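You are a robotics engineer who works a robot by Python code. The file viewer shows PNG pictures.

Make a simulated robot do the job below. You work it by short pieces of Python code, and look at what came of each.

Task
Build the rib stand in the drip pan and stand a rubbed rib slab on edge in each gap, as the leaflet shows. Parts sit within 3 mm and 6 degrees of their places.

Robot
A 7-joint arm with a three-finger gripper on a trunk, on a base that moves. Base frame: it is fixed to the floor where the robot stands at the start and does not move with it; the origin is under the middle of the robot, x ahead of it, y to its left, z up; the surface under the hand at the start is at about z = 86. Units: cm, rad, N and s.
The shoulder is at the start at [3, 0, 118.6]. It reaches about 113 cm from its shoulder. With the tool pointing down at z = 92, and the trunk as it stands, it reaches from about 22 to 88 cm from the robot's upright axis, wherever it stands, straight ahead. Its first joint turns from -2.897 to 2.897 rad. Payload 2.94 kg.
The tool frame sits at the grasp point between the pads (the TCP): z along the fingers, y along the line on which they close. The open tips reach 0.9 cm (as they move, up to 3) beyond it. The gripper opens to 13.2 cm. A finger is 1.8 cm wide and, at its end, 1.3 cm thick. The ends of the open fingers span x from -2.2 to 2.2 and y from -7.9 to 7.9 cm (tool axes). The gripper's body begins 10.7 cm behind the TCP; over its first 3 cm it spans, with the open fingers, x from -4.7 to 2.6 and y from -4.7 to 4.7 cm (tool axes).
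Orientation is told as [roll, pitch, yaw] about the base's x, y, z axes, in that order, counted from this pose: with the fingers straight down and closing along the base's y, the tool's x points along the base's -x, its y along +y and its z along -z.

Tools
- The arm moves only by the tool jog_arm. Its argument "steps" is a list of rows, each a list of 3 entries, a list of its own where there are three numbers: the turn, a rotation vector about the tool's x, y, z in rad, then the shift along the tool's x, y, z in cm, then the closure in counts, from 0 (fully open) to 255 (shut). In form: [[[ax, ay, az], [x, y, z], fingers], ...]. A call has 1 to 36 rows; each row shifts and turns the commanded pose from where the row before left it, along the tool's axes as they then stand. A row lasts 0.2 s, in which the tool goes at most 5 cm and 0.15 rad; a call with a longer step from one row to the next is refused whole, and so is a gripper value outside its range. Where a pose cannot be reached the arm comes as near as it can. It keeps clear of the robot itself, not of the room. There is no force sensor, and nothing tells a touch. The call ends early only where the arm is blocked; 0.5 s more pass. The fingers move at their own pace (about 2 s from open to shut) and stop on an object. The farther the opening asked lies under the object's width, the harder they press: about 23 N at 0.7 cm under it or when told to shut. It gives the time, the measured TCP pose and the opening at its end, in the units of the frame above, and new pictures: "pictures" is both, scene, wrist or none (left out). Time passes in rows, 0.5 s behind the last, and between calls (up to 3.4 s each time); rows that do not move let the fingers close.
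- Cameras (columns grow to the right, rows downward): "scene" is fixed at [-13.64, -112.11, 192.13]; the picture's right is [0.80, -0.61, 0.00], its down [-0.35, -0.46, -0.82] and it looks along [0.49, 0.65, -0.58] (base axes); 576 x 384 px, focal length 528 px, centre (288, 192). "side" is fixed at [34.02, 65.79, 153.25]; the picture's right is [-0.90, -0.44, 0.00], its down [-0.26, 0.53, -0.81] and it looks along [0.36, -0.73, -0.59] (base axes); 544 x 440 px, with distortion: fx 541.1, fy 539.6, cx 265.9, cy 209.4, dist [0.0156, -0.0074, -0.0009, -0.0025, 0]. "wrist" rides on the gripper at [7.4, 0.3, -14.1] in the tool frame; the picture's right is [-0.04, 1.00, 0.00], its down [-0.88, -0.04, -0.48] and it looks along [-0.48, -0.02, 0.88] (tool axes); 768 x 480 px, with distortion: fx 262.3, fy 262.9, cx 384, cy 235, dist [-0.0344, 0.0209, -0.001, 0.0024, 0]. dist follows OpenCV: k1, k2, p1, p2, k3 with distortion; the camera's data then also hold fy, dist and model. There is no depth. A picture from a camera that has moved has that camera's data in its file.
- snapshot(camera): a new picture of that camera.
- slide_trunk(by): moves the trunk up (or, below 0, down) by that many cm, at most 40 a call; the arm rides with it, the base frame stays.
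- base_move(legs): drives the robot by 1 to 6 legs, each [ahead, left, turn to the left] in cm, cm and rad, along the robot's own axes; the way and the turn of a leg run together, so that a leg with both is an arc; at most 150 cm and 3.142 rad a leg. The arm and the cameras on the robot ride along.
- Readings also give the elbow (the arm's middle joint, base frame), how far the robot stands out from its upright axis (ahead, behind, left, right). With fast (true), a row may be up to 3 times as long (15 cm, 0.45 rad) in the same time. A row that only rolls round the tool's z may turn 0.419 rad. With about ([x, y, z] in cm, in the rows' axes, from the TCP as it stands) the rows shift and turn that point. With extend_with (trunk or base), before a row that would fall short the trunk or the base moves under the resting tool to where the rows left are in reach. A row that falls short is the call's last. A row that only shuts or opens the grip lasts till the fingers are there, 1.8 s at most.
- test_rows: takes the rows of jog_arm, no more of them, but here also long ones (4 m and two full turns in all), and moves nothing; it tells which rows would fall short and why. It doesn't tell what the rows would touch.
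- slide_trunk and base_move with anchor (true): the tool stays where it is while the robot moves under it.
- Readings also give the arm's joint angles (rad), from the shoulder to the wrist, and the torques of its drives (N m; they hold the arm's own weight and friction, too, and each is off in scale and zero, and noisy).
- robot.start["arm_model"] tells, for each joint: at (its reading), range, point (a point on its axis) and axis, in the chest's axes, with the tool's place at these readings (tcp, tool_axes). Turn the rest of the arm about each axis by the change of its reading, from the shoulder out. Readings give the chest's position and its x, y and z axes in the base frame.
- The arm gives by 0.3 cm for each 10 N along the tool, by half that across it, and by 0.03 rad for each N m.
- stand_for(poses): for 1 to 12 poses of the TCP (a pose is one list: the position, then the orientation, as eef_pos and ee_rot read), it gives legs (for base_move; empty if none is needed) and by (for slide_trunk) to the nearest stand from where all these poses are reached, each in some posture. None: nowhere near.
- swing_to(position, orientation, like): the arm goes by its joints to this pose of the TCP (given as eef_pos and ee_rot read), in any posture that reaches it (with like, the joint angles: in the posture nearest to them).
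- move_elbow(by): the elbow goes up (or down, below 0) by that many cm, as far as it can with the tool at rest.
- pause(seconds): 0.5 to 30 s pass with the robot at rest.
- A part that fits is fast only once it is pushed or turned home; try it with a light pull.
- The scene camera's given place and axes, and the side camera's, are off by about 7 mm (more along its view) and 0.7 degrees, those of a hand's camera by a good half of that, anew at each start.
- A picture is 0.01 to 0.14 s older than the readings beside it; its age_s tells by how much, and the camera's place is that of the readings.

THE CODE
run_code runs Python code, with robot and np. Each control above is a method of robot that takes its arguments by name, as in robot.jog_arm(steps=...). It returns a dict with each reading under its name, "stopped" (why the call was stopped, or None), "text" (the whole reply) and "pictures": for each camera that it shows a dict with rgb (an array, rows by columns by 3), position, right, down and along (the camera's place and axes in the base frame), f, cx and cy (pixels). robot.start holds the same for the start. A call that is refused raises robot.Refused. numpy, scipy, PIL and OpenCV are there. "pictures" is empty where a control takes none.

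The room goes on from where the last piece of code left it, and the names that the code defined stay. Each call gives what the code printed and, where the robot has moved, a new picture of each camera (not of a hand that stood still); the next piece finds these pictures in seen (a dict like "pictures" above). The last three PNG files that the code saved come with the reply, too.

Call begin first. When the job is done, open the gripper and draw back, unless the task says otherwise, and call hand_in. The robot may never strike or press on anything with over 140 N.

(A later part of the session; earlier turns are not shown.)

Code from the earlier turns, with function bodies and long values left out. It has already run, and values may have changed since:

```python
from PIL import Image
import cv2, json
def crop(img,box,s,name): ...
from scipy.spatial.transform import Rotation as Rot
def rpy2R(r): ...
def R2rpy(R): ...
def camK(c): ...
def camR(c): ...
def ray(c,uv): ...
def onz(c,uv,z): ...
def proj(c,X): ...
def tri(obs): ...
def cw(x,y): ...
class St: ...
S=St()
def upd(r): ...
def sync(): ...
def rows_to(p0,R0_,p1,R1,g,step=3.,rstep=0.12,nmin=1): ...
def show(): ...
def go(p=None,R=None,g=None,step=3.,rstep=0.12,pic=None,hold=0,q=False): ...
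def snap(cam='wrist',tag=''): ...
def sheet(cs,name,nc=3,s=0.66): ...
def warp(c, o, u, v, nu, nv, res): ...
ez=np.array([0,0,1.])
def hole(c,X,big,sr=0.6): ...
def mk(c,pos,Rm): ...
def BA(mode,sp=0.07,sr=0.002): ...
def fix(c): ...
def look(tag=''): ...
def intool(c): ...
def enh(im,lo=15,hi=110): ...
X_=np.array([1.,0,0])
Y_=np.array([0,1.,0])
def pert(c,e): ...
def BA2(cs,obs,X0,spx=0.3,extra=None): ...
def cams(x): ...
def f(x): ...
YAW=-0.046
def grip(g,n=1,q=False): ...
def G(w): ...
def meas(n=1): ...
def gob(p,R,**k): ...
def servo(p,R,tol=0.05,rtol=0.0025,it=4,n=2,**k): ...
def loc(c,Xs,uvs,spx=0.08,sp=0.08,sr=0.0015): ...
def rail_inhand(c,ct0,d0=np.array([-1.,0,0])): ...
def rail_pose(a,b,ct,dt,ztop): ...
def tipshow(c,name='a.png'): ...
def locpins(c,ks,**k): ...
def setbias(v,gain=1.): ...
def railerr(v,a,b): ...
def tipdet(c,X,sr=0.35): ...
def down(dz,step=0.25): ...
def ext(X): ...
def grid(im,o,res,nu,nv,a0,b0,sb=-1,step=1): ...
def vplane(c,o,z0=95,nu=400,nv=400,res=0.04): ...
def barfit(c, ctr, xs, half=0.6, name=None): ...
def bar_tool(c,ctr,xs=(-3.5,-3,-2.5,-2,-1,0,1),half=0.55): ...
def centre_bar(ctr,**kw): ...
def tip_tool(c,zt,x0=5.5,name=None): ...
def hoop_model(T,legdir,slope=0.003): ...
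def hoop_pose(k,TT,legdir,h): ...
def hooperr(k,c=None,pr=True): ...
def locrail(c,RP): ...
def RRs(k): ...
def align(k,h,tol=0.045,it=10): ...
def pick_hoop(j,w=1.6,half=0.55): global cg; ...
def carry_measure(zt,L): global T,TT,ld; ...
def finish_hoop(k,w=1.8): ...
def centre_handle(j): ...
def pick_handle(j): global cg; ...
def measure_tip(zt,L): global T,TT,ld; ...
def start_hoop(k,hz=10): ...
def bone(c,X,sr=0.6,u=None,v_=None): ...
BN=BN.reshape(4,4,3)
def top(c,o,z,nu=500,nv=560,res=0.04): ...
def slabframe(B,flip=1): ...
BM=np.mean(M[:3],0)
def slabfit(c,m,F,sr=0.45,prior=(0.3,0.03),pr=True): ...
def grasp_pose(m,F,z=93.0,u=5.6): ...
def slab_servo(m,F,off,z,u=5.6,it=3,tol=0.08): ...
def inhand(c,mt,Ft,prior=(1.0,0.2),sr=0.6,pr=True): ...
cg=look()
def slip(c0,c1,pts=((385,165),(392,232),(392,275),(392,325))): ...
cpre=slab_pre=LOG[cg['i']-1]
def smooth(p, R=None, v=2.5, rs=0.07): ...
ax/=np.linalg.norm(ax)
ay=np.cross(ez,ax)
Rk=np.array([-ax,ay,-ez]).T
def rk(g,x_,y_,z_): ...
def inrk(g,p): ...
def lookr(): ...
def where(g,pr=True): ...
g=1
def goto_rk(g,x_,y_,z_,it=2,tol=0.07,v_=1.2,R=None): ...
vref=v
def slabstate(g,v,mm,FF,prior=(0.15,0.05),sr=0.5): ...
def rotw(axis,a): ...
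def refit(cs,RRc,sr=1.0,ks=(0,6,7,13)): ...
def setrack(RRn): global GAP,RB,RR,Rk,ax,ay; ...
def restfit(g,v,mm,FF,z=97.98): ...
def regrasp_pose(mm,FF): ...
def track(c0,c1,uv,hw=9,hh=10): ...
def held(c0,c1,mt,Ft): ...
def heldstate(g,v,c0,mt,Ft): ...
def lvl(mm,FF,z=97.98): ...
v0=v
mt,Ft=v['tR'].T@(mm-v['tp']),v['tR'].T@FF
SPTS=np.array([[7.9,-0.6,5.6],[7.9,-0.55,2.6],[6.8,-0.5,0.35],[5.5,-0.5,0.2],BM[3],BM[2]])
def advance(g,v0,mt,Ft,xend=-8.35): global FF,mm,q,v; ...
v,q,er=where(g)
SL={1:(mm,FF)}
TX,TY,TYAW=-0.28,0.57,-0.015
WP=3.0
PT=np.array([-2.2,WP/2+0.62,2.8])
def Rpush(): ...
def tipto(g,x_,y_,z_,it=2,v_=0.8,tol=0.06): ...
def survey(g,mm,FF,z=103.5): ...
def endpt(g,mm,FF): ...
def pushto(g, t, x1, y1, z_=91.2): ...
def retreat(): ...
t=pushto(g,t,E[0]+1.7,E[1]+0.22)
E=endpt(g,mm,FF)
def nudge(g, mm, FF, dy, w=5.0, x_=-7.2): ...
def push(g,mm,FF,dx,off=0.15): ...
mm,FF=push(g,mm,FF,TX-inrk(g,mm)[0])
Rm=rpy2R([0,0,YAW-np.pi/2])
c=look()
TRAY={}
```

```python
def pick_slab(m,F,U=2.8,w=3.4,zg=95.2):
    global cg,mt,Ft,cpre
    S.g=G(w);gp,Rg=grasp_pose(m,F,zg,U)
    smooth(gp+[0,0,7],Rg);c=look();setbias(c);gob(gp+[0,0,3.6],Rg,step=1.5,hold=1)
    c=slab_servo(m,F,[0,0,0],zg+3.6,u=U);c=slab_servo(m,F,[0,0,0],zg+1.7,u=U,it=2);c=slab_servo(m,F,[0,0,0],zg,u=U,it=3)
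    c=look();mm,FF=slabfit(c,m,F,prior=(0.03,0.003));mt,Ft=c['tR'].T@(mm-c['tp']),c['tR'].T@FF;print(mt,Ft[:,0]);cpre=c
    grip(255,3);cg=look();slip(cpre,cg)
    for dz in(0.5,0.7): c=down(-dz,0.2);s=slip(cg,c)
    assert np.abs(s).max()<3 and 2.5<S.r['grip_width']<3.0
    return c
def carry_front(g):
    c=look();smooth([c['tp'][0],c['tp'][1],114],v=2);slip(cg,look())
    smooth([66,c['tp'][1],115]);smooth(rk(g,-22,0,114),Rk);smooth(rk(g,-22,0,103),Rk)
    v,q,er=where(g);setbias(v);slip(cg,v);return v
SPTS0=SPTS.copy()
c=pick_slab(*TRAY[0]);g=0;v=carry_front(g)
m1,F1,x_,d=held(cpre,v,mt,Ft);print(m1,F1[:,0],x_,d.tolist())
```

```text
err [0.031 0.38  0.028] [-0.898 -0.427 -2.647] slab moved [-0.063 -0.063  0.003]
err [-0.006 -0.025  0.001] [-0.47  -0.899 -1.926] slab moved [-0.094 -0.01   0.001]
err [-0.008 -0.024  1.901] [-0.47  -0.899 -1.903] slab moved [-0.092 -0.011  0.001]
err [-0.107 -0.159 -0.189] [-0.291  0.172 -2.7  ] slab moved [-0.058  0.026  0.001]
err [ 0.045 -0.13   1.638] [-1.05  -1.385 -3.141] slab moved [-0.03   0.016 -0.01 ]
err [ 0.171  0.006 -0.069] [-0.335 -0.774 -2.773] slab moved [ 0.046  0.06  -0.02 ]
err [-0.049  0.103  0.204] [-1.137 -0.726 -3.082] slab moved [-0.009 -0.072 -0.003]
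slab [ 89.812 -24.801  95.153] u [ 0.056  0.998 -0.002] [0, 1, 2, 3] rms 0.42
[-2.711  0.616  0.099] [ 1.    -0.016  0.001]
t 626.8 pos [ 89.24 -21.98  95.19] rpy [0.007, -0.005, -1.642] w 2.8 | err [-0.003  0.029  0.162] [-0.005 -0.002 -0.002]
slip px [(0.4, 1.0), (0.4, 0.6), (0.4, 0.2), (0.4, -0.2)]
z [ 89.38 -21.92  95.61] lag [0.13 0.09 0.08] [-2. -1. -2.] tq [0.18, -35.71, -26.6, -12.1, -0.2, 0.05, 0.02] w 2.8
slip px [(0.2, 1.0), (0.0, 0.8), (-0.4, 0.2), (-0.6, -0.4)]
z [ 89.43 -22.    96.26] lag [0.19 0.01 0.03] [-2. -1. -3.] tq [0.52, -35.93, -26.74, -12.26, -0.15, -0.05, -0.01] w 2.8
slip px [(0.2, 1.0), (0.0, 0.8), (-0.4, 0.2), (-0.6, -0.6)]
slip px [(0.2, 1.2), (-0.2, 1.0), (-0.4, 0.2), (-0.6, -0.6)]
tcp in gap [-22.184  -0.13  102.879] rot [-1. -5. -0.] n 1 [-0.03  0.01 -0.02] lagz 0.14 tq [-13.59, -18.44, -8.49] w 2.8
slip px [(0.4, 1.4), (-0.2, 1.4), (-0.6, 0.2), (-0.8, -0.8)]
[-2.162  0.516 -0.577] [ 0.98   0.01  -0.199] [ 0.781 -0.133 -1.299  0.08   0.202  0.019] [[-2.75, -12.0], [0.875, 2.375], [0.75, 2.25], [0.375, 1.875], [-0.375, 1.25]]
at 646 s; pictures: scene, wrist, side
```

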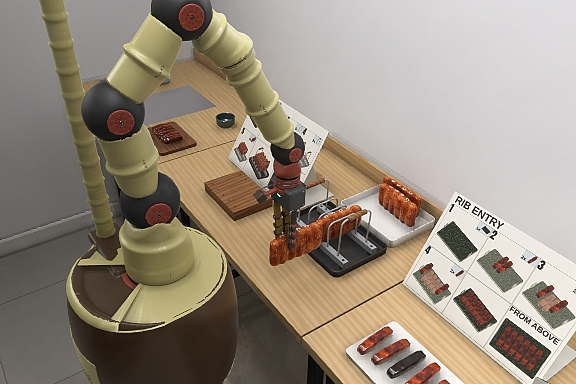

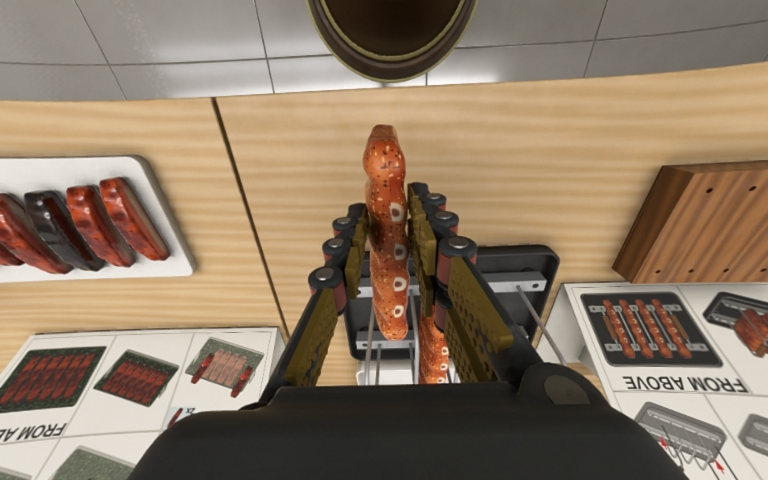

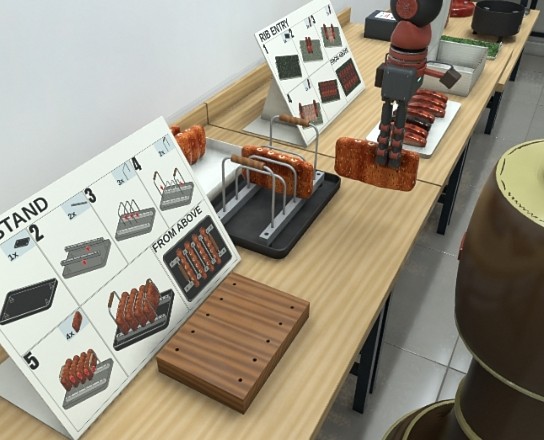

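```python
SPTS_SH=np.array([[6.8,-0.5,0.35],[5.5,-0.5,0.2],BM[3],BM[2],BM[1],BM[0],[-6.6,-0.6,0.3]])
SPTS_DEEP=SPTS0.copy()
def place_on_rail(g,yoff=0.):
    global SPTS,mm,FF,v,q
    SPTS=SPTS_SH;v=lookr();m1,F1,x_,d=held(cpre,v,mt,Ft);print('in hand',m1,F1[:,0],x_);slip(vref,v)
    assert abs(F1[2,0])<0.05 and abs(m1[0]+2.8)<0.3
    xs=min(-5.76+m1[0],-8.4)
    goto_rk(g,-21.5,yoff,98.9,1);goto_rk(g,-15,yoff,98.9,1);v,q,er=goto_rk(g,-10,yoff,98.85,1)
    v,q,er=goto_rk(g,xs,yoff,98.6,3,v_=0.5);v1=v;slip(cg,v);lag0=v['tp'][2]-S.cp[2]
    for i in range(8):
        go(S.cp-[0,0,0.15]-0.5*ax*(q[0]-xs)-0.5*ay*(q[1]-yoff),hold=1,q=True);v,q,er=where(g)
        if v['tp'][2]-S.cp[2]>lag0+0.3: break
    print('contact z',q[2]);assert 97.8<q[2]<98.45 and abs(q[0]-xs)<0.2
    go(S.cp+[0,0,v['tp'][2]-S.cp[2]-lag0-0.2],hold=1,q=True);v,q,er=where(g);slip(v1,v)
    grip(G(3.3),3);v,q,er=where(g);slip(v1,v)
    mm,FF=restfit(g,v,v['tp']+v['tR']@m1,v['tR']@F1);setbias(v)
place_on_rail(0,-0.0)
crop(snap('side')['rgb'],(220,100,380,260),6,'b.png')
```

```text
in hand [-2.844  0.608  0.195] [ 1.   -0.01 -0.02] [-0.1    0.063  0.059 -0.039  0.022  0.006]
slip px [(0.0, -1.2), (0.2, -1.2), (0.4, -0.8), (0.4, -1.0)]
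tcp in gap [-21.393  -0.109  98.836] rot [-1. -5. -0.] n 2 [-0.    0.04  0.01] lagz 0.07 tq [-16.17, -18.41, -7.39] w 2.8
tcp in gap [-21.36    0.015  98.799] rot [4. 6. 0.] n 2 [-0.02  0.02  0.02] lagz -0.01 tq [-15.32, -18.39, -7.64] w 2.8
tcp in gap [-14.941   0.091  98.967] rot [ 4.  2. -2.] n 2 [-0.05  0.07  0.01] lagz 0.16 tq [-18.53, -20.15, -8.38] w 2.8
tcp in gap [-14.994   0.085  98.885] rot [ 3.  2. -1.] n 2 [ 0.    0.02 -0.02] lagz 0.13 tq [-19.81, -20.01, -8.24] w 2.8
tcp in gap [-10.081   0.069  98.599] rot [ 4.  2. -1.] n 2 [-0.08  0.03  0.  ] lagz -0.11 tq [-22.45, -21.11, -8.59] w 2.8
tcp in gap [-10.043   0.034  98.868] rot [-1. -2.  8.] n 2 [ 0.03 -0.17 -0.04] lagz -0.03 tq [-21.5, -21.15, -8.86] w 2.8
tcp in gap [-8.613  0.031 98.643] rot [-2. -1.  7.] n 2 [ 0.03 -0.04 -0.04] lagz -0.01 tq [-23.1, -21.29, -8.79] w 2.8
tcp in gap [-8.573  0.011 98.58 ] rot [-2.  4. -2.] n 2 [ 0.02 -0.1   0.  ] lagz -0.04 tq [-23.26, -21.48, -8.81] w 2.8
slip px [(0.6, 1.6), (-0.2, 1.8), (-0.8, 0.2), (-1.0, -0.8)]
tcp in gap [-8.571 -0.019 98.498] rot [-2.  4. -2.] n 2 [ 0.02 -0.05 -0.  ] lagz 0.03 tq [-23.04, -21.61, -9.2] w 2.8
tcp in gap [-8.59   0.023 98.271] rot [-2.  4. -1.] n 2 [-0.01  0.02  0.01] lagz -0.04 tq [-23.16, -21.83, -9.18] w 2.8
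tcp in gap [-8.63   0.045 98.151] rot [-3.  3. -2.] n 2 [ 0.   -0.08 -0.01] lagz -0.01 tq [-22.9, -21.51, -9.27] w 2.8
tcp in gap [-8.578  0.021 98.104] rot [-3.  2. -1.] n 2 [ 0.   -0.07 -0.02] lagz 0.09 tq [-22.43, -21.26, -9.25] w 2.8
tcp in gap [-8.588  0.022 98.117] rot [-4.  1. -3.] n 2 [-0.01 -0.03 -0.04] lagz 0.25 tq [-22.5, -20.71, -8.37] w 2.8
tcp in gap [-8.636  0.029 98.091] rot [-5. -5. -2.] n 2 [ 0.   -0.02 -0.07] lagz 0.38 tq [-19.61, -18.79, -8.06] w 2.8
contact z 98.09118359277485
tcp in gap [-8.572  0.022 98.126] rot [-4.  1. -1.] n 2 [-0.   -0.01 -0.03] lagz 0.20 tq [-21.96, -20.07, -8.22] w 2.8
slip px [(0.0, 0.0), (0.0, 0.0), (0.0, 0.0), (0.0, 0.0)]
t 660.9 pos [ 65.97 -26.06  98.16] rpy [-0.004, 0.001, -0.04] w 3.33 | err [0.07  0.006 0.233] [-0.001 -0.     0.002]
tcp in gap [-8.599  0.013 98.105] rot [-5.  1. -2.] n 2 [-0.   -0.03 -0.03] lagz 0.18 tq [-20.82, -19.92, -8.27] w 3.33
slip px [(-0.2, -5.0), (0.0, -4.2), (-0.2, -2.6), (-0.4, -0.8)]
   slab bones [-6.042  0.568 97.97 ] yaw -0.011 noseup -0.001
at 661 s; pictures: scene, wrist, side, b.png
```

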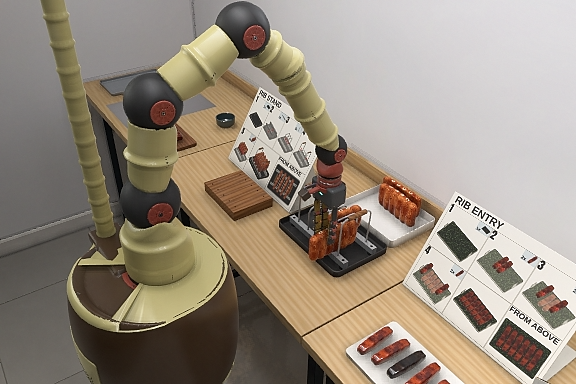

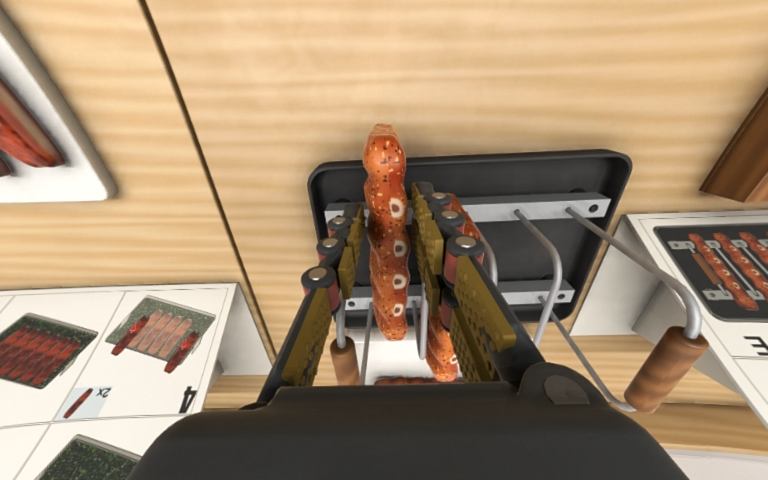

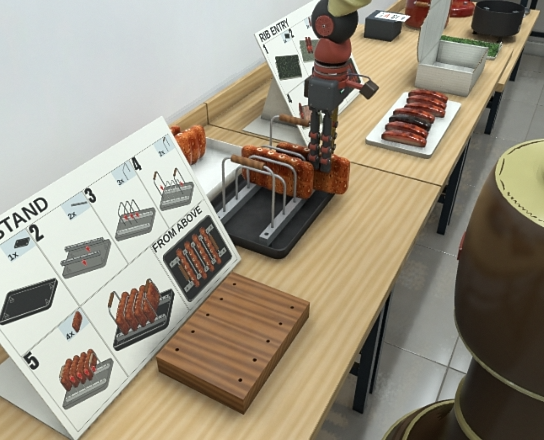

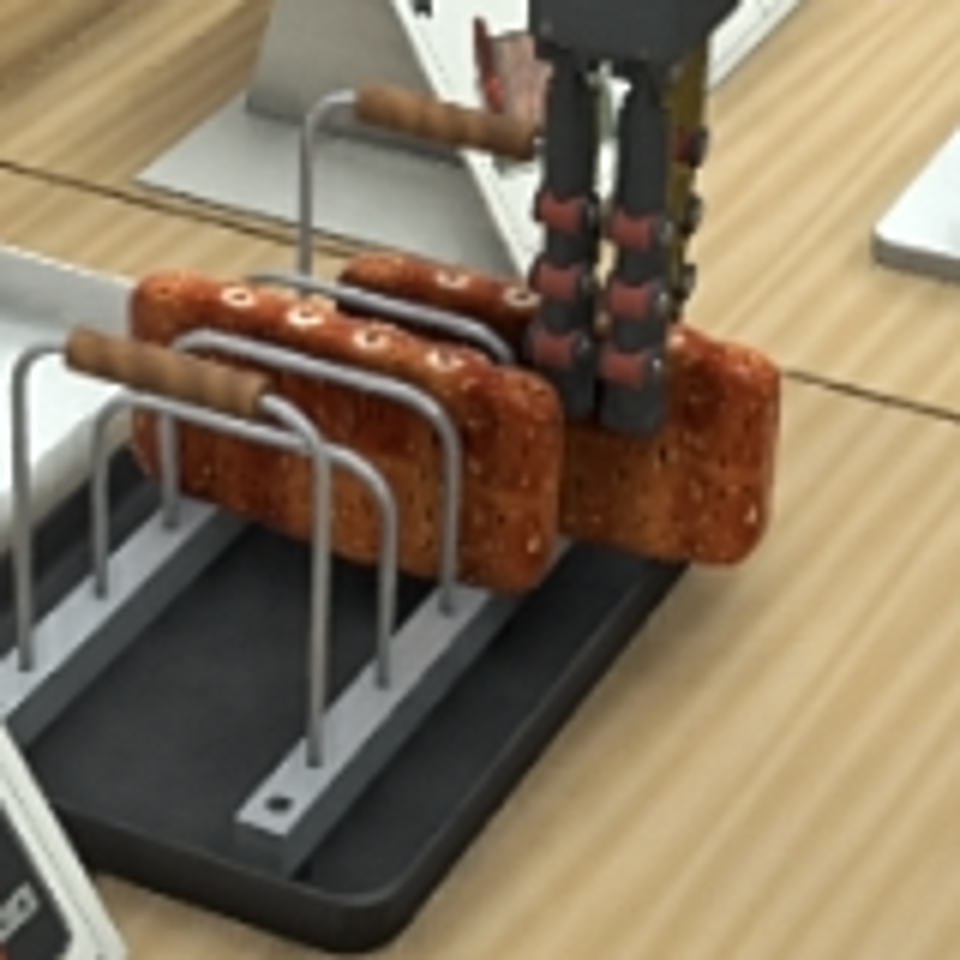

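```python
def deep_regrip(g):
    global mm,FF,v,q,v0,mt,Ft,SPTS,z0
    SPTS=SPTS_DEEP
    m0,F0=lvl(mm,FF);p2=m0+F0@[5.7,-0.6,0];q2=inrk(g,p2);R2=rotw(ez,-F0[:,0]@ay+0.02)@Rk
    v,q,er=goto_rk(g,q2[0],q2[1],98.05,2,v_=0.5,R=R2);m1,F1=restfit(g,v,m0,F0);assert np.linalg.norm(m1-m0)<0.2
    m0,F0=lvl((m0+m1)/2,F1)
    v,q,er=goto_rk(g,q2[0],q2[1],95.3,1,v_=0.5,R=R2)
    v,q,er=goto_rk(g,q2[0],q2[1],92.9,2,v_=0.5,R=R2);m1,F1=restfit(g,v,m0,F0);assert np.linalg.norm(m1-m0)<0.25
    v0=v;mt,Ft=v['tR'].T@(m0-v['tp']),v['tR'].T@F0;z0=q[2]
    grip(255,3);v,q,er=where(g);mm,FF,nose=heldstate(g,v,v0,mt,Ft)
def cross(g,ytgt=0.0,xend=-8.35):
    global mm,FF,v,q
    lagz0=v['tp'][2]-S.cp[2]
    go(S.cp+[0,0,-0.32]-ax*0.18,rotw(ay,-0.055)@S.cR,step=0.15,rstep=0.025,hold=2,q=True)
    v,q,er=where(g);mm,FF,nose=heldstate(g,v,v0,mt,Ft);lag0=(v['tp']-S.cp)@ax;levelled=False;tries=0
    for i in range(20):
        if q[0]>xend-0.1: break
        yb=inrk(g,mm+FF@[0,-0.57,8.0])[1];Rn=S.cR
        if 3.3<nose[0]<4.75 and nose[2]-89.12<0.22 and tries<5: d=np.array([0,0,-0.08]);Rn=rotw(ay,-0.015)@S.cR;tries+=1
        elif 3.9<nose[0]<4.75 and nose[2]-89.12<0.06: print('nose too low');return False
        else:
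            d=ax*min(0.55 if nose[0]<3.3 or nose[0]>3.9 else 0.4,xend-q[0])-ay*np.clip(0.6*(yb-ytgt),-.1,.1)
            if v['tp'][2]-S.cp[2]-lagz0>0.3 and nose[2]-89.12>0.45: d=d+ez*0.06
        go(S.cp+d,Rn,step=0.2,hold=1,q=True);v,q,er=where(g);mm,FF,nose=heldstate(g,v,v0,mt,Ft)
        if (v['tp']-S.cp)@ax-lag0<-0.4: print('blocked');return False
    return True
deep_regrip(0);ok=cross(0);print(ok)
crop(snap('side')['rgb'],(220,100,380,260),6,'b.png')
```

```text
tcp in gap [-11.771  -0.057  98.003] rot [8. 0. 5.] n 2 [-0.02 -0.04  0.03] lagz 0.13 tq [-19.14, -19.34, -7.99] w 3.33
tcp in gap [-11.732   0.088  97.995] rot [-1.  1. 11.] n 2 [ 0.02 -0.04 -0.03] lagz 0.09 tq [-19.52, -19.28, -7.9] w 3.33
   slab bones [-6.094  0.593 97.969] yaw -0.011 noseup -0.002
tcp in gap [-11.859  -0.063  95.242] rot [-0.  1. 13.] n 1 [-0.02 -0.03 -0.04] lagz 0.08 tq [-19.88, -18.88, -6.95] w 3.33
tcp in gap [-11.697   0.061  95.249] rot [-1.  2. 13.] n 1 [-0.01 -0.04 -0.05] lagz 0.05 tq [-20.0, -19.45, -7.32] w 3.33
tcp in gap [-11.788   0.094  92.82 ] rot [-0.  2. 13.] n 1 [ 0.02 -0.06 -0.05] lagz 0.02 tq [-21.16, -18.64, -6.48] w 3.33
   slab bones [-6.112  0.592 97.945] yaw -0.005 noseup -0.005
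t 670.1 pos [ 62.83 -25.81  92.97] rpy [0.0, 0.0, -0.027] w 2.64 | err [-0.028 -0.025  0.169] [ 0.002 -0.     0.005]
tcp in gap [-11.763   0.092  92.851] rot [-0.  1. 12.] n 1 [ 0.02 -0.06 -0.04] lagz 0.05 tq [-20.6, -17.96, -5.88] w 2.64
   bones [-6.084  0.613 97.991] yaw -0.025 up 0.004 nose x 2.03 h 0.04 mid h 0.01 slip [ 0.022  0.092  0.041  0.003 -0.004  0.014] 6
tcp in gap [-11.827   0.081  92.612] rot [ -1. -54.  12.] n 1 [ 0.   -0.04 -0.04] lagz 0.13 tq [-20.19, -17.92, -5.89] w 2.64
   bones [-6.436  0.601 98.047] yaw -0.026 up 0.059 nose x 2.16 h 0.57 mid h 0.08 slip [ 0.015  0.099  0.054  0.004 -0.004  0.014] 6
tcp in gap [-11.384   0.065  92.597] rot [  1. -52.  13.] n 1 [ 0.05 -0.04  0.  ] lagz 0.12 tq [-20.81, -18.87, -7.04] w 2.64
   bones [-6.     0.591 98.034] yaw -0.026 up 0.059 nose x 2.59 h 0.55 mid h 0.07 slip [ 0.021  0.092  0.048  0.007 -0.005  0.015] 6
tcp in gap [-10.833   0.079  92.634] rot [  1. -51.  12.] n 2 [ 0.01 -0.08 -0.05] lagz 0.15 tq [-20.77, -18.97, -6.89] w 2.64
   bones [-5.436  0.598 98.06 ] yaw -0.027 up 0.057 nose x 3.14 h 0.56 mid h 0.10 slip [ 0.02   0.094  0.049  0.007 -0.005  0.015] 6
tcp in gap [-10.336   0.03   92.714] rot [  1. -51.  14.] n 2 [-0.02 -0.04 -0.07] lagz 0.23 tq [-19.53, -18.72, -7.53] w 2.64
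   bones [-4.915  0.558 98.12 ] yaw -0.027 up 0.053 nose x 3.63 h 0.59 mid h 0.15 slip [ 0.021  0.104  0.05   0.007 -0.001  0.017] 6
tcp in gap [-10.015   0.117  92.734] rot [ -0. -52.  12.] n 2 [-0.04 -0.   -0.  ] lagz 0.25 tq [-20.31, -18.75, -7.68] w 2.64
   bones [-4.456  0.584 98.071] yaw -0.041 up 0.035 nose x 3.92 h 0.39 mid h 0.10 slip [0.015 0.112 0.021 0.008 0.019 0.029] 6
tcp in gap [-9.334  0.034 92.78 ] rot [  2. -54.  13.] n 2 [-0.07 -0.04  0.01] lagz 0.30 tq [-19.26, -17.73, -7.33] w 2.64
   bones [-3.5    0.402 97.953] yaw -0.061 up -0.004 nose x 4.52 h -0.06 mid h -0.02 slip [ 0.009  0.132 -0.035  0.01   0.059  0.05 ] 6
tcp in gap [-9.269  0.099 92.731] rot [ -2. -75.  14.] n 2 [-0.12 -0.05 -0.01] lagz 0.33 tq [-18.99, -18.21, -7.27] w 2.58
   bones [-3.392  0.417 97.927] yaw -0.073 up -0.007 nose x 4.58 h -0.11 mid h -0.05 slip [ 0.02   0.139 -0.079  0.009  0.084  0.062] 6
tcp in gap [-9.272  0.083 92.734] rot [ -2. -91.  14.] n 2 [-0.07 -0.11 -0.03] lagz 0.41 tq [-17.89, -16.77, -6.61] w 2.58
   bones [-3.412  0.367 97.993] yaw -0.082 up -0.002 nose x 4.59 h -0.00 mid h 0.02 slip [ 0.026  0.14  -0.113  0.014  0.095  0.073] 6
tcp in gap [-9.264  0.102 92.717] rot [  -7. -103.   10.] n 2 [-0.02 -0.03 -0.06] lagz 0.48 tq [-16.57, -15.6, -6.24] w 2.58
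   bones [-3.391  0.34  97.993] yaw -0.097 up -0.001 nose x 4.60 h 0.02 mid h 0.02 slip [ 0.029  0.122 -0.13   0.02   0.107  0.083] 5
tcp in gap [-9.283  0.147 92.644] rot [  -4. -120.    9.] n 2 [-0.04 -0.05 -0.04] lagz 0.48 tq [-16.43, -16.23, -6.61] w 2.58
   bones [-3.565  0.292 98.112] yaw -0.120 up 0.034 nose x 4.69 h 0.43 mid h 0.15 slip [-0.025  0.107 -0.117  0.032  0.089  0.105] 4
tcp in gap [-8.754  0.167 92.652] rot [  -3. -119.   11.] n 2 [ 0.02 -0.01 -0.07] lagz 0.49 tq [-17.66, -17.38, -7.29] w 2.58
   bones [-2.978  0.296 98.085] yaw -0.123 up 0.030 nose x 5.24 h 0.36 mid h 0.12 slip [-0.059  0.174 -0.097  0.023  0.092  0.11 ] 3
tcp in gap [-8.316  0.249 92.693] rot [  -3. -119.   10.] n 2 [-0.01 -0.09 -0.05] lagz 0.53 tq [-17.36, -16.49, -6.79] w 2.58
   bones [-2.309  0.392 97.959] yaw -0.118 up 0.002 nose x 5.66 h 0.02 mid h 0.00 slip [-0.088  0.048 -0.096  0.041  0.121  0.103] 2
True
at 680 s; pictures: scene, wrist, side, b.png
```

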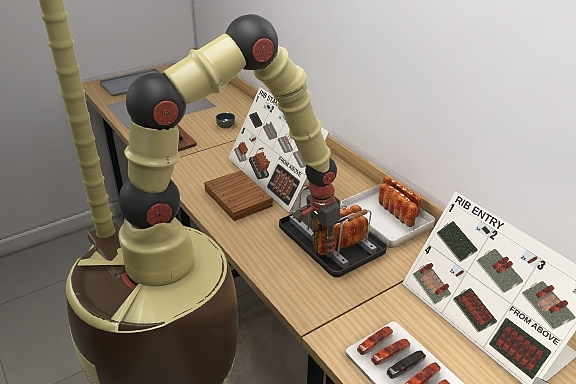

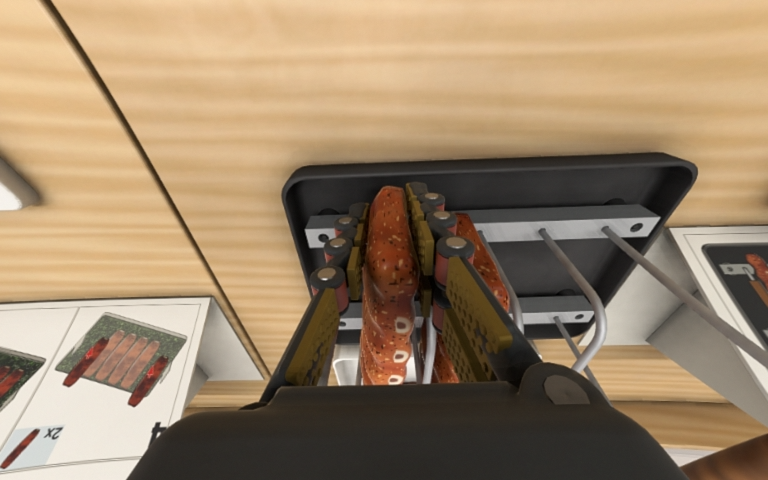

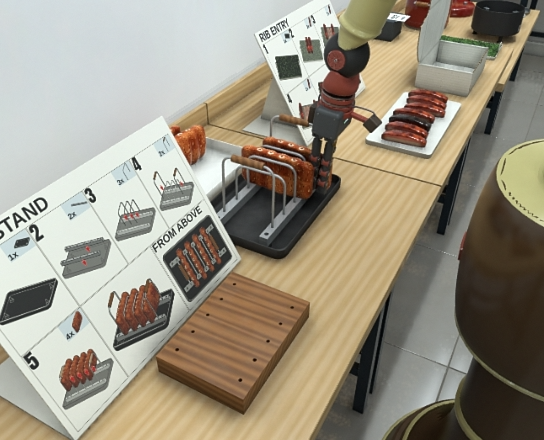

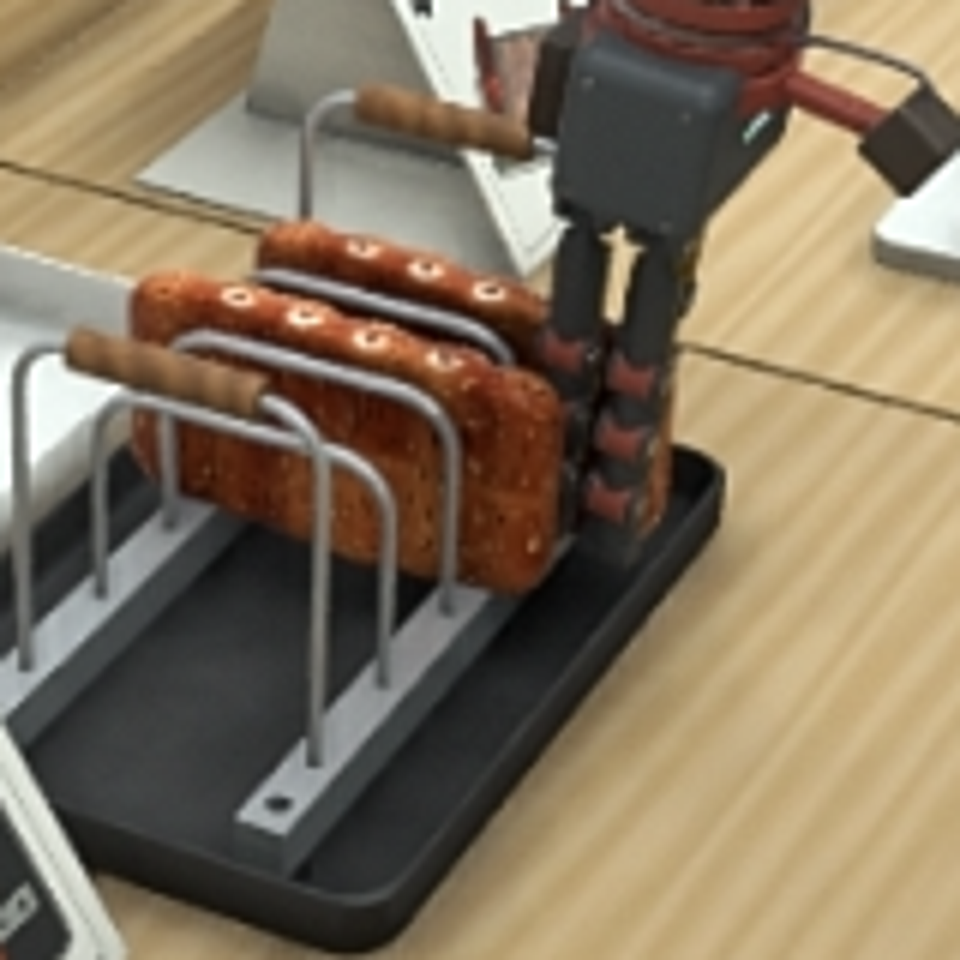

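```python
def bonefit(g,v,mm,FF,sr=0.6):
    m0,F0=lvl(mm,FF);ks=[];X=[]
    for k in range(4):
        h=bone(v,m0+F0@BM[k],sr,F0[:,0],F0[:,1])
        if h: ks.append(k);X.append(inrk(g,h[2]).round(2).tolist())
    print('   bones seen',ks,X)
    return restfit(g,v,mm,FF)
mm,FF=bonefit(g,v,mm,FF)
go(S.cp+[0,0,0.35],step=0.2,hold=1,q=True);v,q,er=where(g);mm,FF=bonefit(g,v,mm,FF)
for i in range(3):
    go(S.cp+[0,0,0.03],rotw(ay,0.035)@S.cR,rstep=0.02,hold=1,q=True);v,q,er=where(g);mm,FF=bonefit(g,v,mm,FF)
crop(v['rgb'],(300,150,500,390),4,'a.png')
```

```text
bones seen [1, 2] [[-1.01, 0.37, 98.02], [-3.62, 0.69, 97.99]]
   slab bones [-2.328  0.465 97.975] yaw -0.097 noseup -0.001
tcp in gap [-8.305  0.287 92.695] rot [  -6. -118.    9.] n 2 [ 0.02 -0.03 -0.09] lagz 0.18 tq [-19.95, -17.54, -6.19] w 2.58
   bones seen [1, 2] [[-1.0, 0.48, 98.02], [-3.61, 0.74, 97.99]]
   slab bones [-2.314  0.542 97.974] yaw -0.075 noseup -0.001
tcp in gap [-8.363  0.307 92.777] rot [ -8. -90.   7.] n 2 [-0.03 -0.01 -0.1 ] lagz 0.24 tq [-20.13, -16.75, -5.0] w 2.58
   bones seen [1, 2] [[-1.1, 0.64, 98.02], [-3.66, 0.87, 97.99]]
   slab bones [-2.366  0.688 97.965] yaw -0.064 noseup -0.002
tcp in gap [-8.386  0.326 92.775] rot [  1. -54.  12.] n 2 [ 0.01 -0.05  0.02] lagz 0.20 tq [-20.03, -17.47, -6.29] w 2.54
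   bones seen [1, 2] [[-1.39, 0.68, 98.02], [-3.78, 0.86, 97.99]]
   slab bones [-2.508  0.701 97.949] yaw -0.047 noseup -0.005
tcp in gap [-8.328  0.325 92.833] rot [  1. -17.   8.] n 2 [-0.05 -0.01 -0.  ] lagz 0.23 tq [-20.08, -17.14, -5.85] w 2.54
   bones seen [1, 2] [[-1.42, 0.66, 98.02], [-3.73, 0.84, 97.99]]
   slab bones [-2.459  0.68  97.946] yaw -0.045 noseup -0.005
at 683 s; pictures: scene, wrist, side, a.png
```

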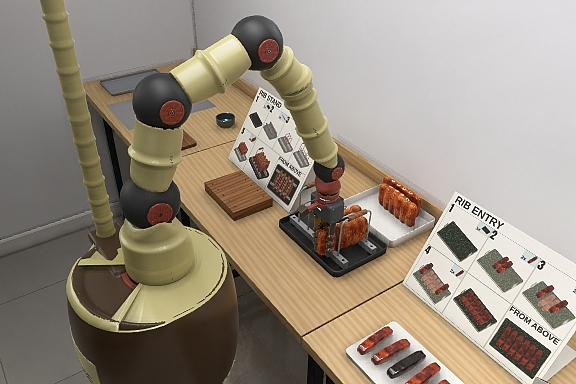

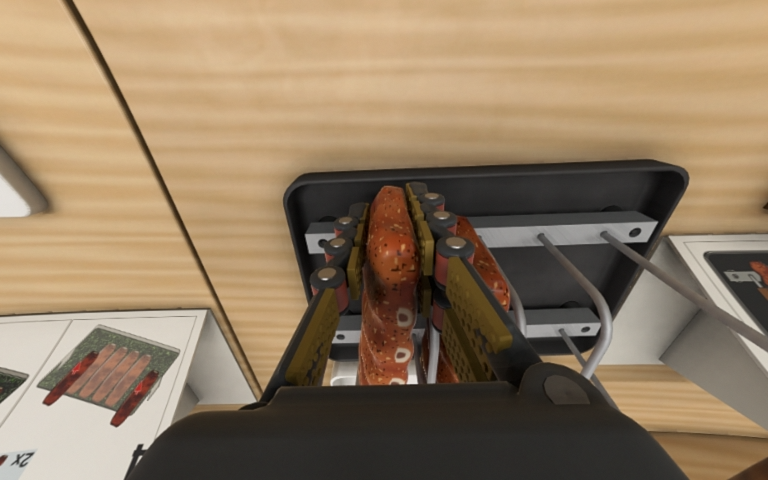

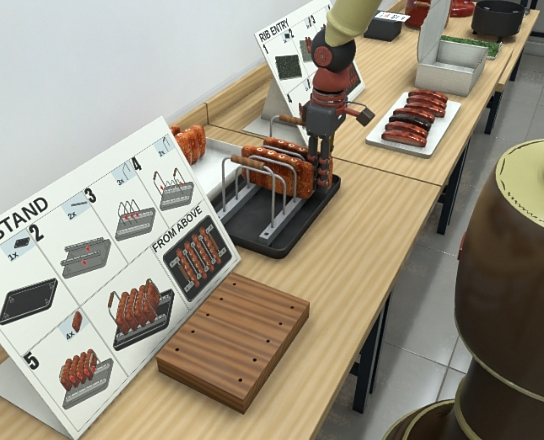

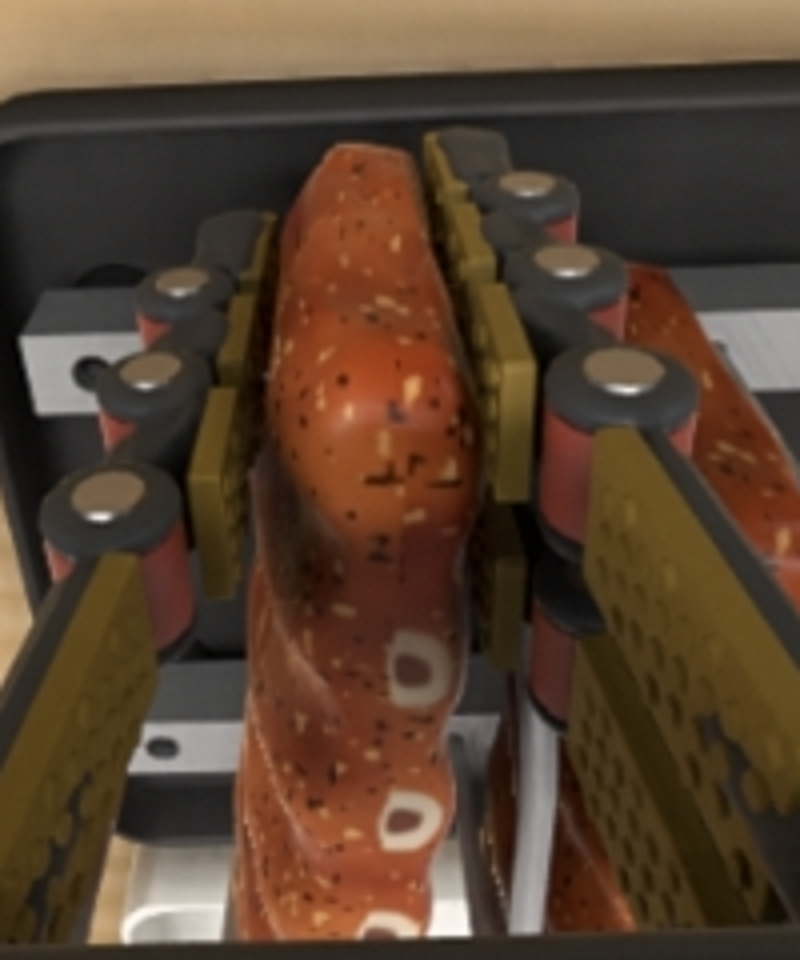

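```python
for i in range(3):
    if q[1]<0.05: break
    go(S.cp-ay*min(0.2,q[1]+0.02)-ez*0.0,rotw(ez,0.012)@S.cR,step=0.1,hold=1,q=True);v,q,er=where(g);mm,FF=bonefit(g,v,mm,FF)
def release(g,mm,FF,w=3.2):
    grip(G(w),3);v,q,er=where(g)
    go(S.cp-ax*0.4,step=0.3,q=True);go(S.cp+[0,0,9],step=1.2,hold=1,q=True)
    v,q,er=where(g);setbias(v)
    return survey(g,mm,FF)
mm,FF=release(g,mm,FF)
```

```text
tcp in gap [-8.287  0.141 92.786] rot [ -1. -14.  26.] n 2 [0.02 0.02 0.01] lagz 0.19 tq [-20.25, -16.6, -5.69] w 2.54
   bones seen [1, 2] [[-1.47, 0.46, 98.02], [-3.77, 0.73, 97.99]]
   slab bones [-2.501  0.527 97.945] yaw -0.081 noseup -0.005
tcp in gap [-8.281  0.065 92.808] rot [  5. -15.  37.] n 2 [-0.12  0.05  0.02] lagz 0.21 tq [-20.6, -17.57, -6.83] w 2.54
   bones seen [1, 2] [[-1.61, 0.68, 98.02], [-3.73, 0.68, 97.99]]
   slab bones [-2.456  0.618 97.945] yaw 0.028 noseup -0.005
tcp in gap [-8.248 -0.033 92.802] rot [  3. -14.  48.] n 2 [-0.02 -0.08  0.01] lagz 0.20 tq [-20.24, -17.24, -6.27] w 2.54
   bones seen [1, 2] [[-1.4, 0.42, 98.02], [-3.72, 0.64, 97.99]]
   slab bones [-2.451  0.465 97.946] yaw -0.059 noseup -0.005
t 686.3 pos [ 66.28 -26.09  92.56] rpy [0.002, -0.011, 0.008] w 3.21 | err [ 0.058  0.042 -0.041] [ 0.005 -0.001  0.004]
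tcp in gap [-8.333 -0.07  92.534] rot [  2. -13.  49.] n 2 [-0.07 -0.04  0.01] lagz -0.07 tq [-21.96, -19.69, -7.37] w 3.21
tcp in gap [ -8.661  -0.177 101.482] rot [  3. -13.  48.] n 2 [-0.07  0.03 -0.03] lagz -0.12 tq [-20.36, -20.14, -8.78] w 3.21
tcp in gap [ -9.612   0.393 103.586] rot [-9.  4. -3.] n 2 [-0.05 -0.02  0.03] lagz -0.03 tq [-19.13, -19.6, -9.19] w 3.21
   slab bones [-2.35   0.339 97.98 ] yaw -0.061 noseup 0.000
   slab bones [-2.35   0.339 97.979] yaw -0.061 noseup 0.000
at 690 s; pictures: scene, wrist, side
```

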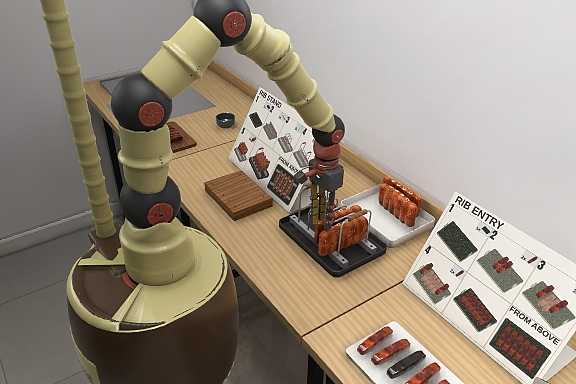

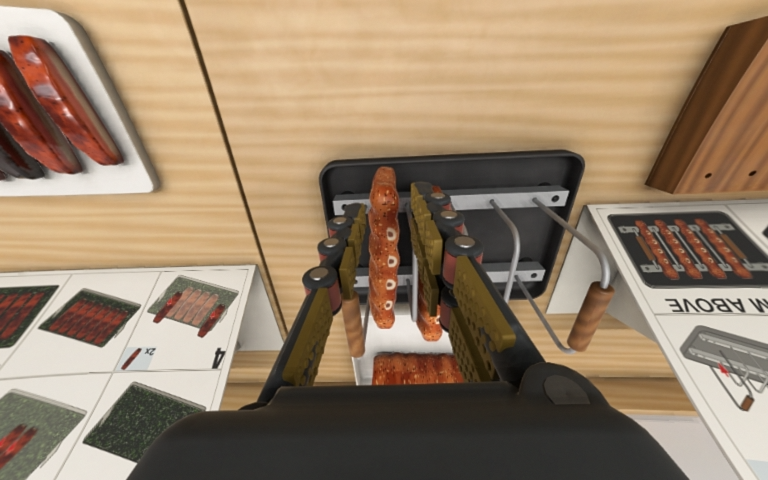

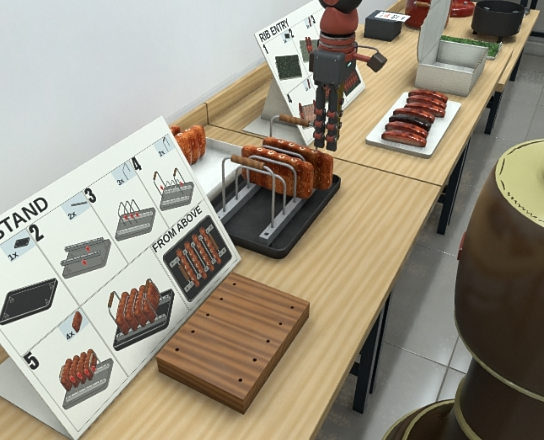

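```python
mm,FF=push(0,mm,FF,TX-inrk(0,mm)[0]-0.03,off=0.2);SL[0]=(mm,FF)
v=lookr();restfit(1,v,*SL[1])
```

```text
tcp in gap [-14.238  -1.877 102.734] rot [  -4. -203.   -3.] n 3 [-0.01 -0.01 -0.06] lagz -0.11 tq [-14.21, -18.23, -8.66] w 3.04
   tip [-11.512   0.246 100.446]
tcp in gap [-14.012  -1.887  93.388] rot [  -3. -203.   -3.] n 2 [-0.11 -0.04 -0.04] lagz -0.15 tq [-17.19, -18.16, -6.63] w 3.04
   tip [-11.288   0.239  91.099]
tcp in gap [-13.623  -1.851  93.422] rot [  -3. -202.   -2.] n 2 [ 0.04 -0.04 -0.05] lagz -0.12 tq [-17.58, -18.28, -6.74] w 3.04
   tip [-10.904   0.278  91.133]
   tip [-10.292   0.262  91.244] lagx -0.03 2 [-0.058 -0.026] [-17.96, -18.7, -6.87]
   tip [-9.8    0.237 91.174] lagx -0.14 2 [ 0.09  -0.019] [-18.25, -18.62, -7.27]
   tip [-9.201  0.349 91.161] lagx -0.15 3 [-0.113 -0.102] [-18.59, -18.75, -7.28]
   tip [-8.52   0.111 91.118] lagx -0.06 3 [-0.012 -0.056] [-19.24, -19.02, -7.08]
tcp in gap [ -9.39    0.331 103.4  ] rot [ 2. -3. -2.] n 2 [-0.03 -0.08 -0.04] lagz -0.13 tq [-19.05, -19.8, -9.17] w 3.05
   slab bones [-0.331  0.378 97.975] yaw -0.022 noseup -0.000
   slab bones [-0.329  0.376 97.976] yaw -0.022 noseup -0.000
end - tip [ 0.229 -0.16 ]
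Traceback (most recent call last):
  File "code64", line 3, in slabstate
    mm,FF=slabfit(v,mm,FF,sr=sr,prior=prior,pr=False);u=FF[:,0]
          ~~~~~~~^^^^^^^^^^^^^^^^^^^^^^^^^^^^^^^^^^^^
  File "code55", line 19, in slabfit
    s=least_squares(f,np.zeros(6),loss='soft_l1',f_scale=2);mm,FF=mod(s.x)
  File "code55", line 18, in f
    mm,FF=mod(x);return np.r_[((proj(c,mm+BM[ks]@FF.T)-uv)/0.3).ravel(),x[:2]/1.,x[2]/prior[0],(F.T@x[3:])/[0.01,prior[1],0.1]]
                                ~~~~^^^^^^^^^^^^^^^^^^
  File "code2", line 24, in proj
    return cv2.projectPoints(Xc,np.zeros(3),np.zeros(3),K,D)[0].reshape(-1,2)
           ^^^^^^^^^^^^^^^^^^^^^^^^^^^^^^^^^^^^^^^^^^^^^^^^^^^^^^^^^^^^
AttributeError: 'NoneType' object has no attribute 'reshape'
at 706 s; pictures: scene, wrist, side
```

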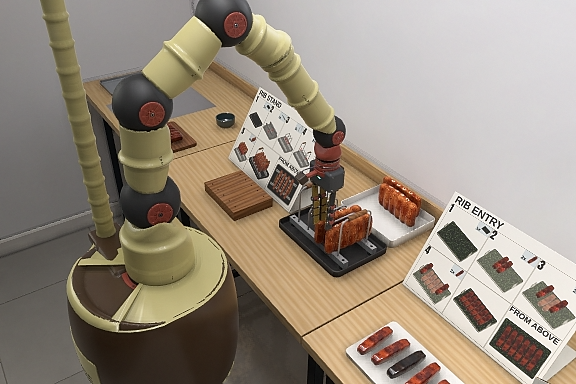

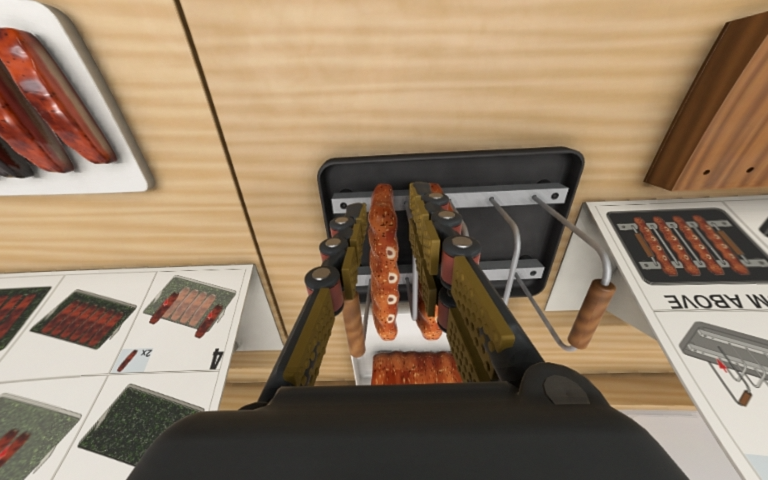

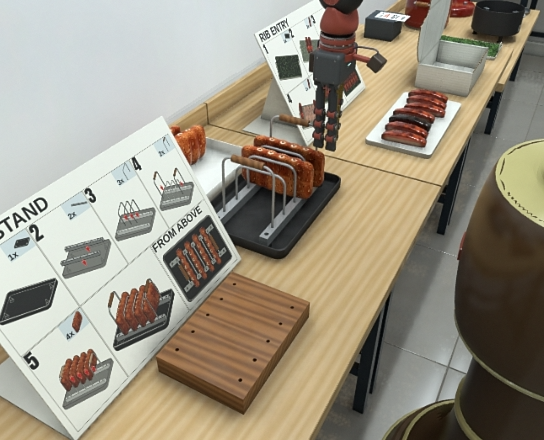

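```python
def nudge(g,mm,FF,dy,w=5.0,x_=-7.2,zt=92.9,zs=103):
    yf=inrk(g,mm+FF@[6.8,-1.91,0])[1];y0=yf+w/2
    goto_rk(g,-9.5,0.3,107,0,v_=1.5);grip(G(w),2,q=True)
    goto_rk(g,x_,y0-0.55,107,0,v_=1.5);goto_rk(g,x_,y0-0.55,102,1);v,q,er=goto_rk(g,x_,y0-0.5,zt,1,v_=1.2)
    m0,F0=restfit(g,v,mm,FF);v0=v;e0=inrk(g,m0+F0@[3,0,0])[1]
    for i in range(10):
        go(S.cp+ay*(0.25 if q[1]<y0-0.3 else 0.1),step=0.1,hold=1,q=True);v,q,er=where(g);m1,F1=restfit(g,v,m0,F0)
        moved=(inrk(g,m1+F1@[3,0,0])[1]-e0)*12.3/8.5;print('   moved %.2f'%moved)
        if moved>dy-0.05 or q[1]>y0+dy+0.2: break
    go(S.cp-ay*0.7,step=0.3,hold=1,q=True);go(S.cp+[0,0,14],step=1.5,q=True)
    S.g=G(4);smooth(rk(g,-9.5,0.3,107),Rk)
    return survey(g,m1,F1)
mm,FF=nudge(0,*SL[0],0.33,w=10,zt=92.6);SL[0]=(mm,FF)
smooth(rk(0,-9.5,0.3,107),Rk);SL[1]=survey(1,*SL[1])
```

```text
tcp in gap [ -9.566   0.358 106.934] rot [ 3. -4. -3.] n 3 [ 0.01 -0.12  0.02] lagz -0.20 tq [-18.31, -19.27, -9.36] w 3.05
tcp in gap [ -7.303   3.19  107.051] rot [-1.  2.  3.] n 3 [ 0.01  0.   -0.08] lagz -0.08 tq [-20.39, -19.99, -9.62] w 9.96
tcp in gap [ -7.316   3.059 101.887] rot [ 1. -1.  3.] n 3 [ 0.01 -0.    0.07] lagz -0.25 tq [-21.2, -20.04, -8.64] w 9.96
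tcp in gap [ -7.2     3.149 102.042] rot [0. 1. 3.] n 3 [-0.03 -0.07  0.01] lagz -0.18 tq [-21.02, -20.4, -9.04] w 9.96
tcp in gap [-7.214  3.14  92.671] rot [1. 0. 4.] n 1 [-0.   -0.01 -0.01] lagz -0.15 tq [-22.63, -19.89, -7.39] w 9.96
   slab bones [-0.378  0.364 97.965] yaw -0.037 noseup -0.001
tcp in gap [-7.142  3.464 92.75 ] rot [-1. -1.  5.] n 1 [-0.02 -0.04 -0.04] lagz -0.07 tq [-23.3, -19.82, -6.95] w 9.96
   slab bones [-0.346  0.404 97.971] yaw -0.034 noseup -0.001
   moved 0.05
tcp in gap [-7.122  3.6   92.769] rot [-0. -2.  5.] n 1 [-0.03 -0.01 -0.02] lagz -0.05 tq [-23.2, -19.79, -7.09] w 9.96
   slab bones [-0.377  0.417 97.969] yaw -0.035 noseup -0.001
   moved 0.07
tcp in gap [-7.161  3.627 92.738] rot [-0. -2.  5.] n 1 [-0.03 -0.01 -0.02] lagz -0.08 tq [-22.7, -19.29, -6.89] w 9.96
   slab bones [-0.382  0.423 97.97 ] yaw -0.036 noseup -0.001
   moved 0.08
tcp in gap [-7.16   3.632 92.717] rot [ 0. -1.  6.] n 1 [-0.01 -0.02 -0.03] lagz -0.10 tq [-22.86, -19.52, -7.18] w 9.96
   slab bones [-0.363  0.424 97.966] yaw -0.037 noseup -0.001
   moved 0.09
tcp in gap [-7.128  3.924 92.689] rot [0. 1. 4.] n 1 [-0.01 -0.03 -0.03] lagz -0.13 tq [-23.47, -19.75, -6.97] w 9.96
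   slab bones [-0.35   0.563 97.966] yaw -0.065 noseup -0.001
   moved 0.41
tcp in gap [ -9.471   0.555 103.68 ] rot [ 3. -1.  3.] n 2 [ 0.02  0.01 -0.04] lagz -0.04 tq [-19.95, -19.55, -8.93] w 3.97
   slab bones [-0.312  0.548 97.979] yaw -0.051 noseup 0.000
   slab bones [-0.311  0.549 97.978] yaw -0.050 noseup -0.000
tcp in gap [ -9.42    0.198 103.488] rot [-1.  1. -4.] n 2 [ 0.   -0.03  0.01] lagz -0.05 tq [-19.67, -19.44, -8.68] w 3.97
   slab bones [-0.172  0.579 97.977] yaw -0.034 noseup -0.000
   slab bones [-0.174  0.579 97.976] yaw -0.034 noseup -0.000
at 727 s; pictures: scene, wrist, side
```

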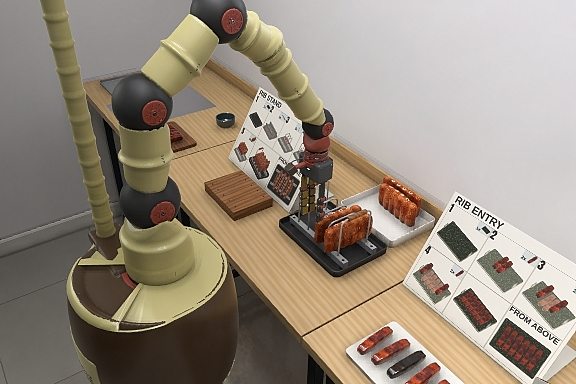

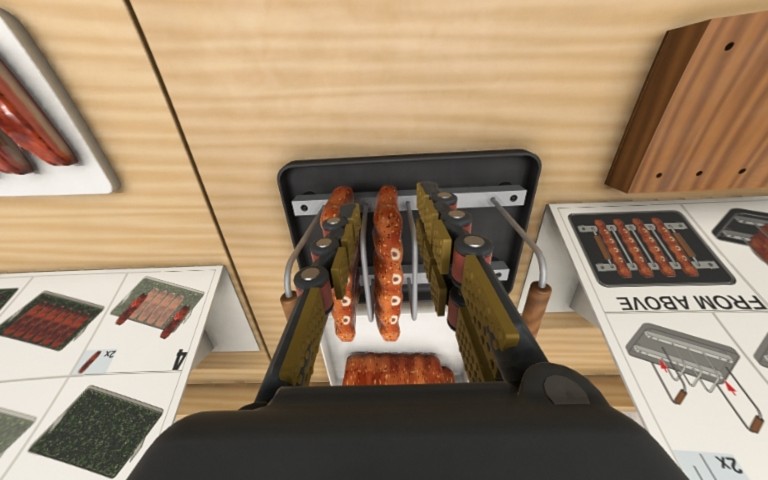

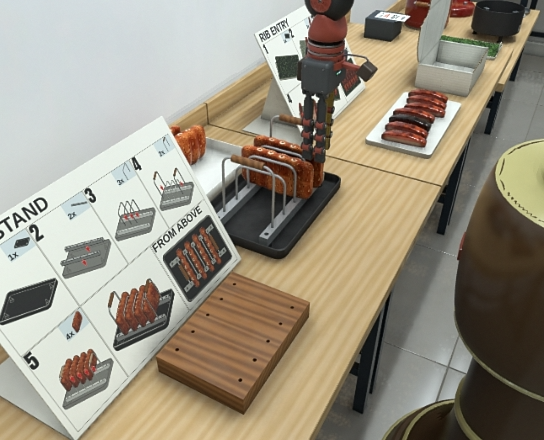

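```python
m3,F3=slabframe(BN[2]);m4,F4=slabframe(BN[3],-1)
u3=F3[:,0];n3=F3[:,1]
R3=np.array([-u3,np.cross(-ez,-u3),-ez]).T;print(R2rpy(R3))
S.g=G(5);smooth(rk(1,-9.5,0.3,109),Rk);smooth([90,-26,108],R3)
pn=m3+u3*-7.15+n3*(-0.55+1.35+0.32-2.5);print(pn)
def tray_goto(p,R,it=2,v_=1.5,tol=0.08):
    smooth(p,R,v=v_)
    for i in range(it+1):
        c=look();e=c['tp']-p;er=Rot.from_matrix(c['tR']@R.T).as_rotvec()
        try: mm_,FF_=slabfit(c,m4,F4,prior=(0.03,0.003),pr=False);cor=(m4-mm_)*[1,1,0]
        except Exception: cor=np.zeros(3)
        if np.abs(cor).max()>0.2: print('   slab 4 seems moved',-cor);cor*=0
        e=e+0.6*cor;print('err',e,(er*1e3).round(0),'cor',cor.round(2),'lagz %.2f'%(c['tp'][2]-S.cp[2]))
        if i==it or (np.abs(e[:2]).max()<tol and abs(e[2])<0.2): break
        S.bp=S.bp+0.75*e;S.br=S.br+0.6*er;gob(p,R,hold=1)
    return c
c=tray_goto(np.r_[pn[:2],99.],R3)
slabfit(c,m3,F3,prior=(0.03,0.003))
im,_=warp(intool(c),[-3,0,5.5],Y_,-X_,600,700,0.025);im=grid(im,None,0.025,600,700,0,-3)
cv2.rectangle(im,(int(300-4.4/.025),int(350-(3+1.05)/.025)),(int(300-2.5/.025),int(350-(3-1.05)/.025)),(0,255,0),1)
Image.fromarray(im).save('a.png')
```

```text
[0.    0.    1.468]
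[ 98.369 -29.492  95.134]
err [-0.009 -0.246  0.059] [ 1. -2. -1.] cor [0.03 0.08 0.  ] lagz 0.01
err [0.027 0.006 0.091] [ 1. -2. -1.] cor [ 0.01 -0.02 -0.  ] lagz 0.09
slab [100.437 -22.521  95.135] u [0.103 0.995 0.   ] [0, 1, 2, 3] rms 0.07
at 740 s; pictures: scene, wrist, side, a.png
```

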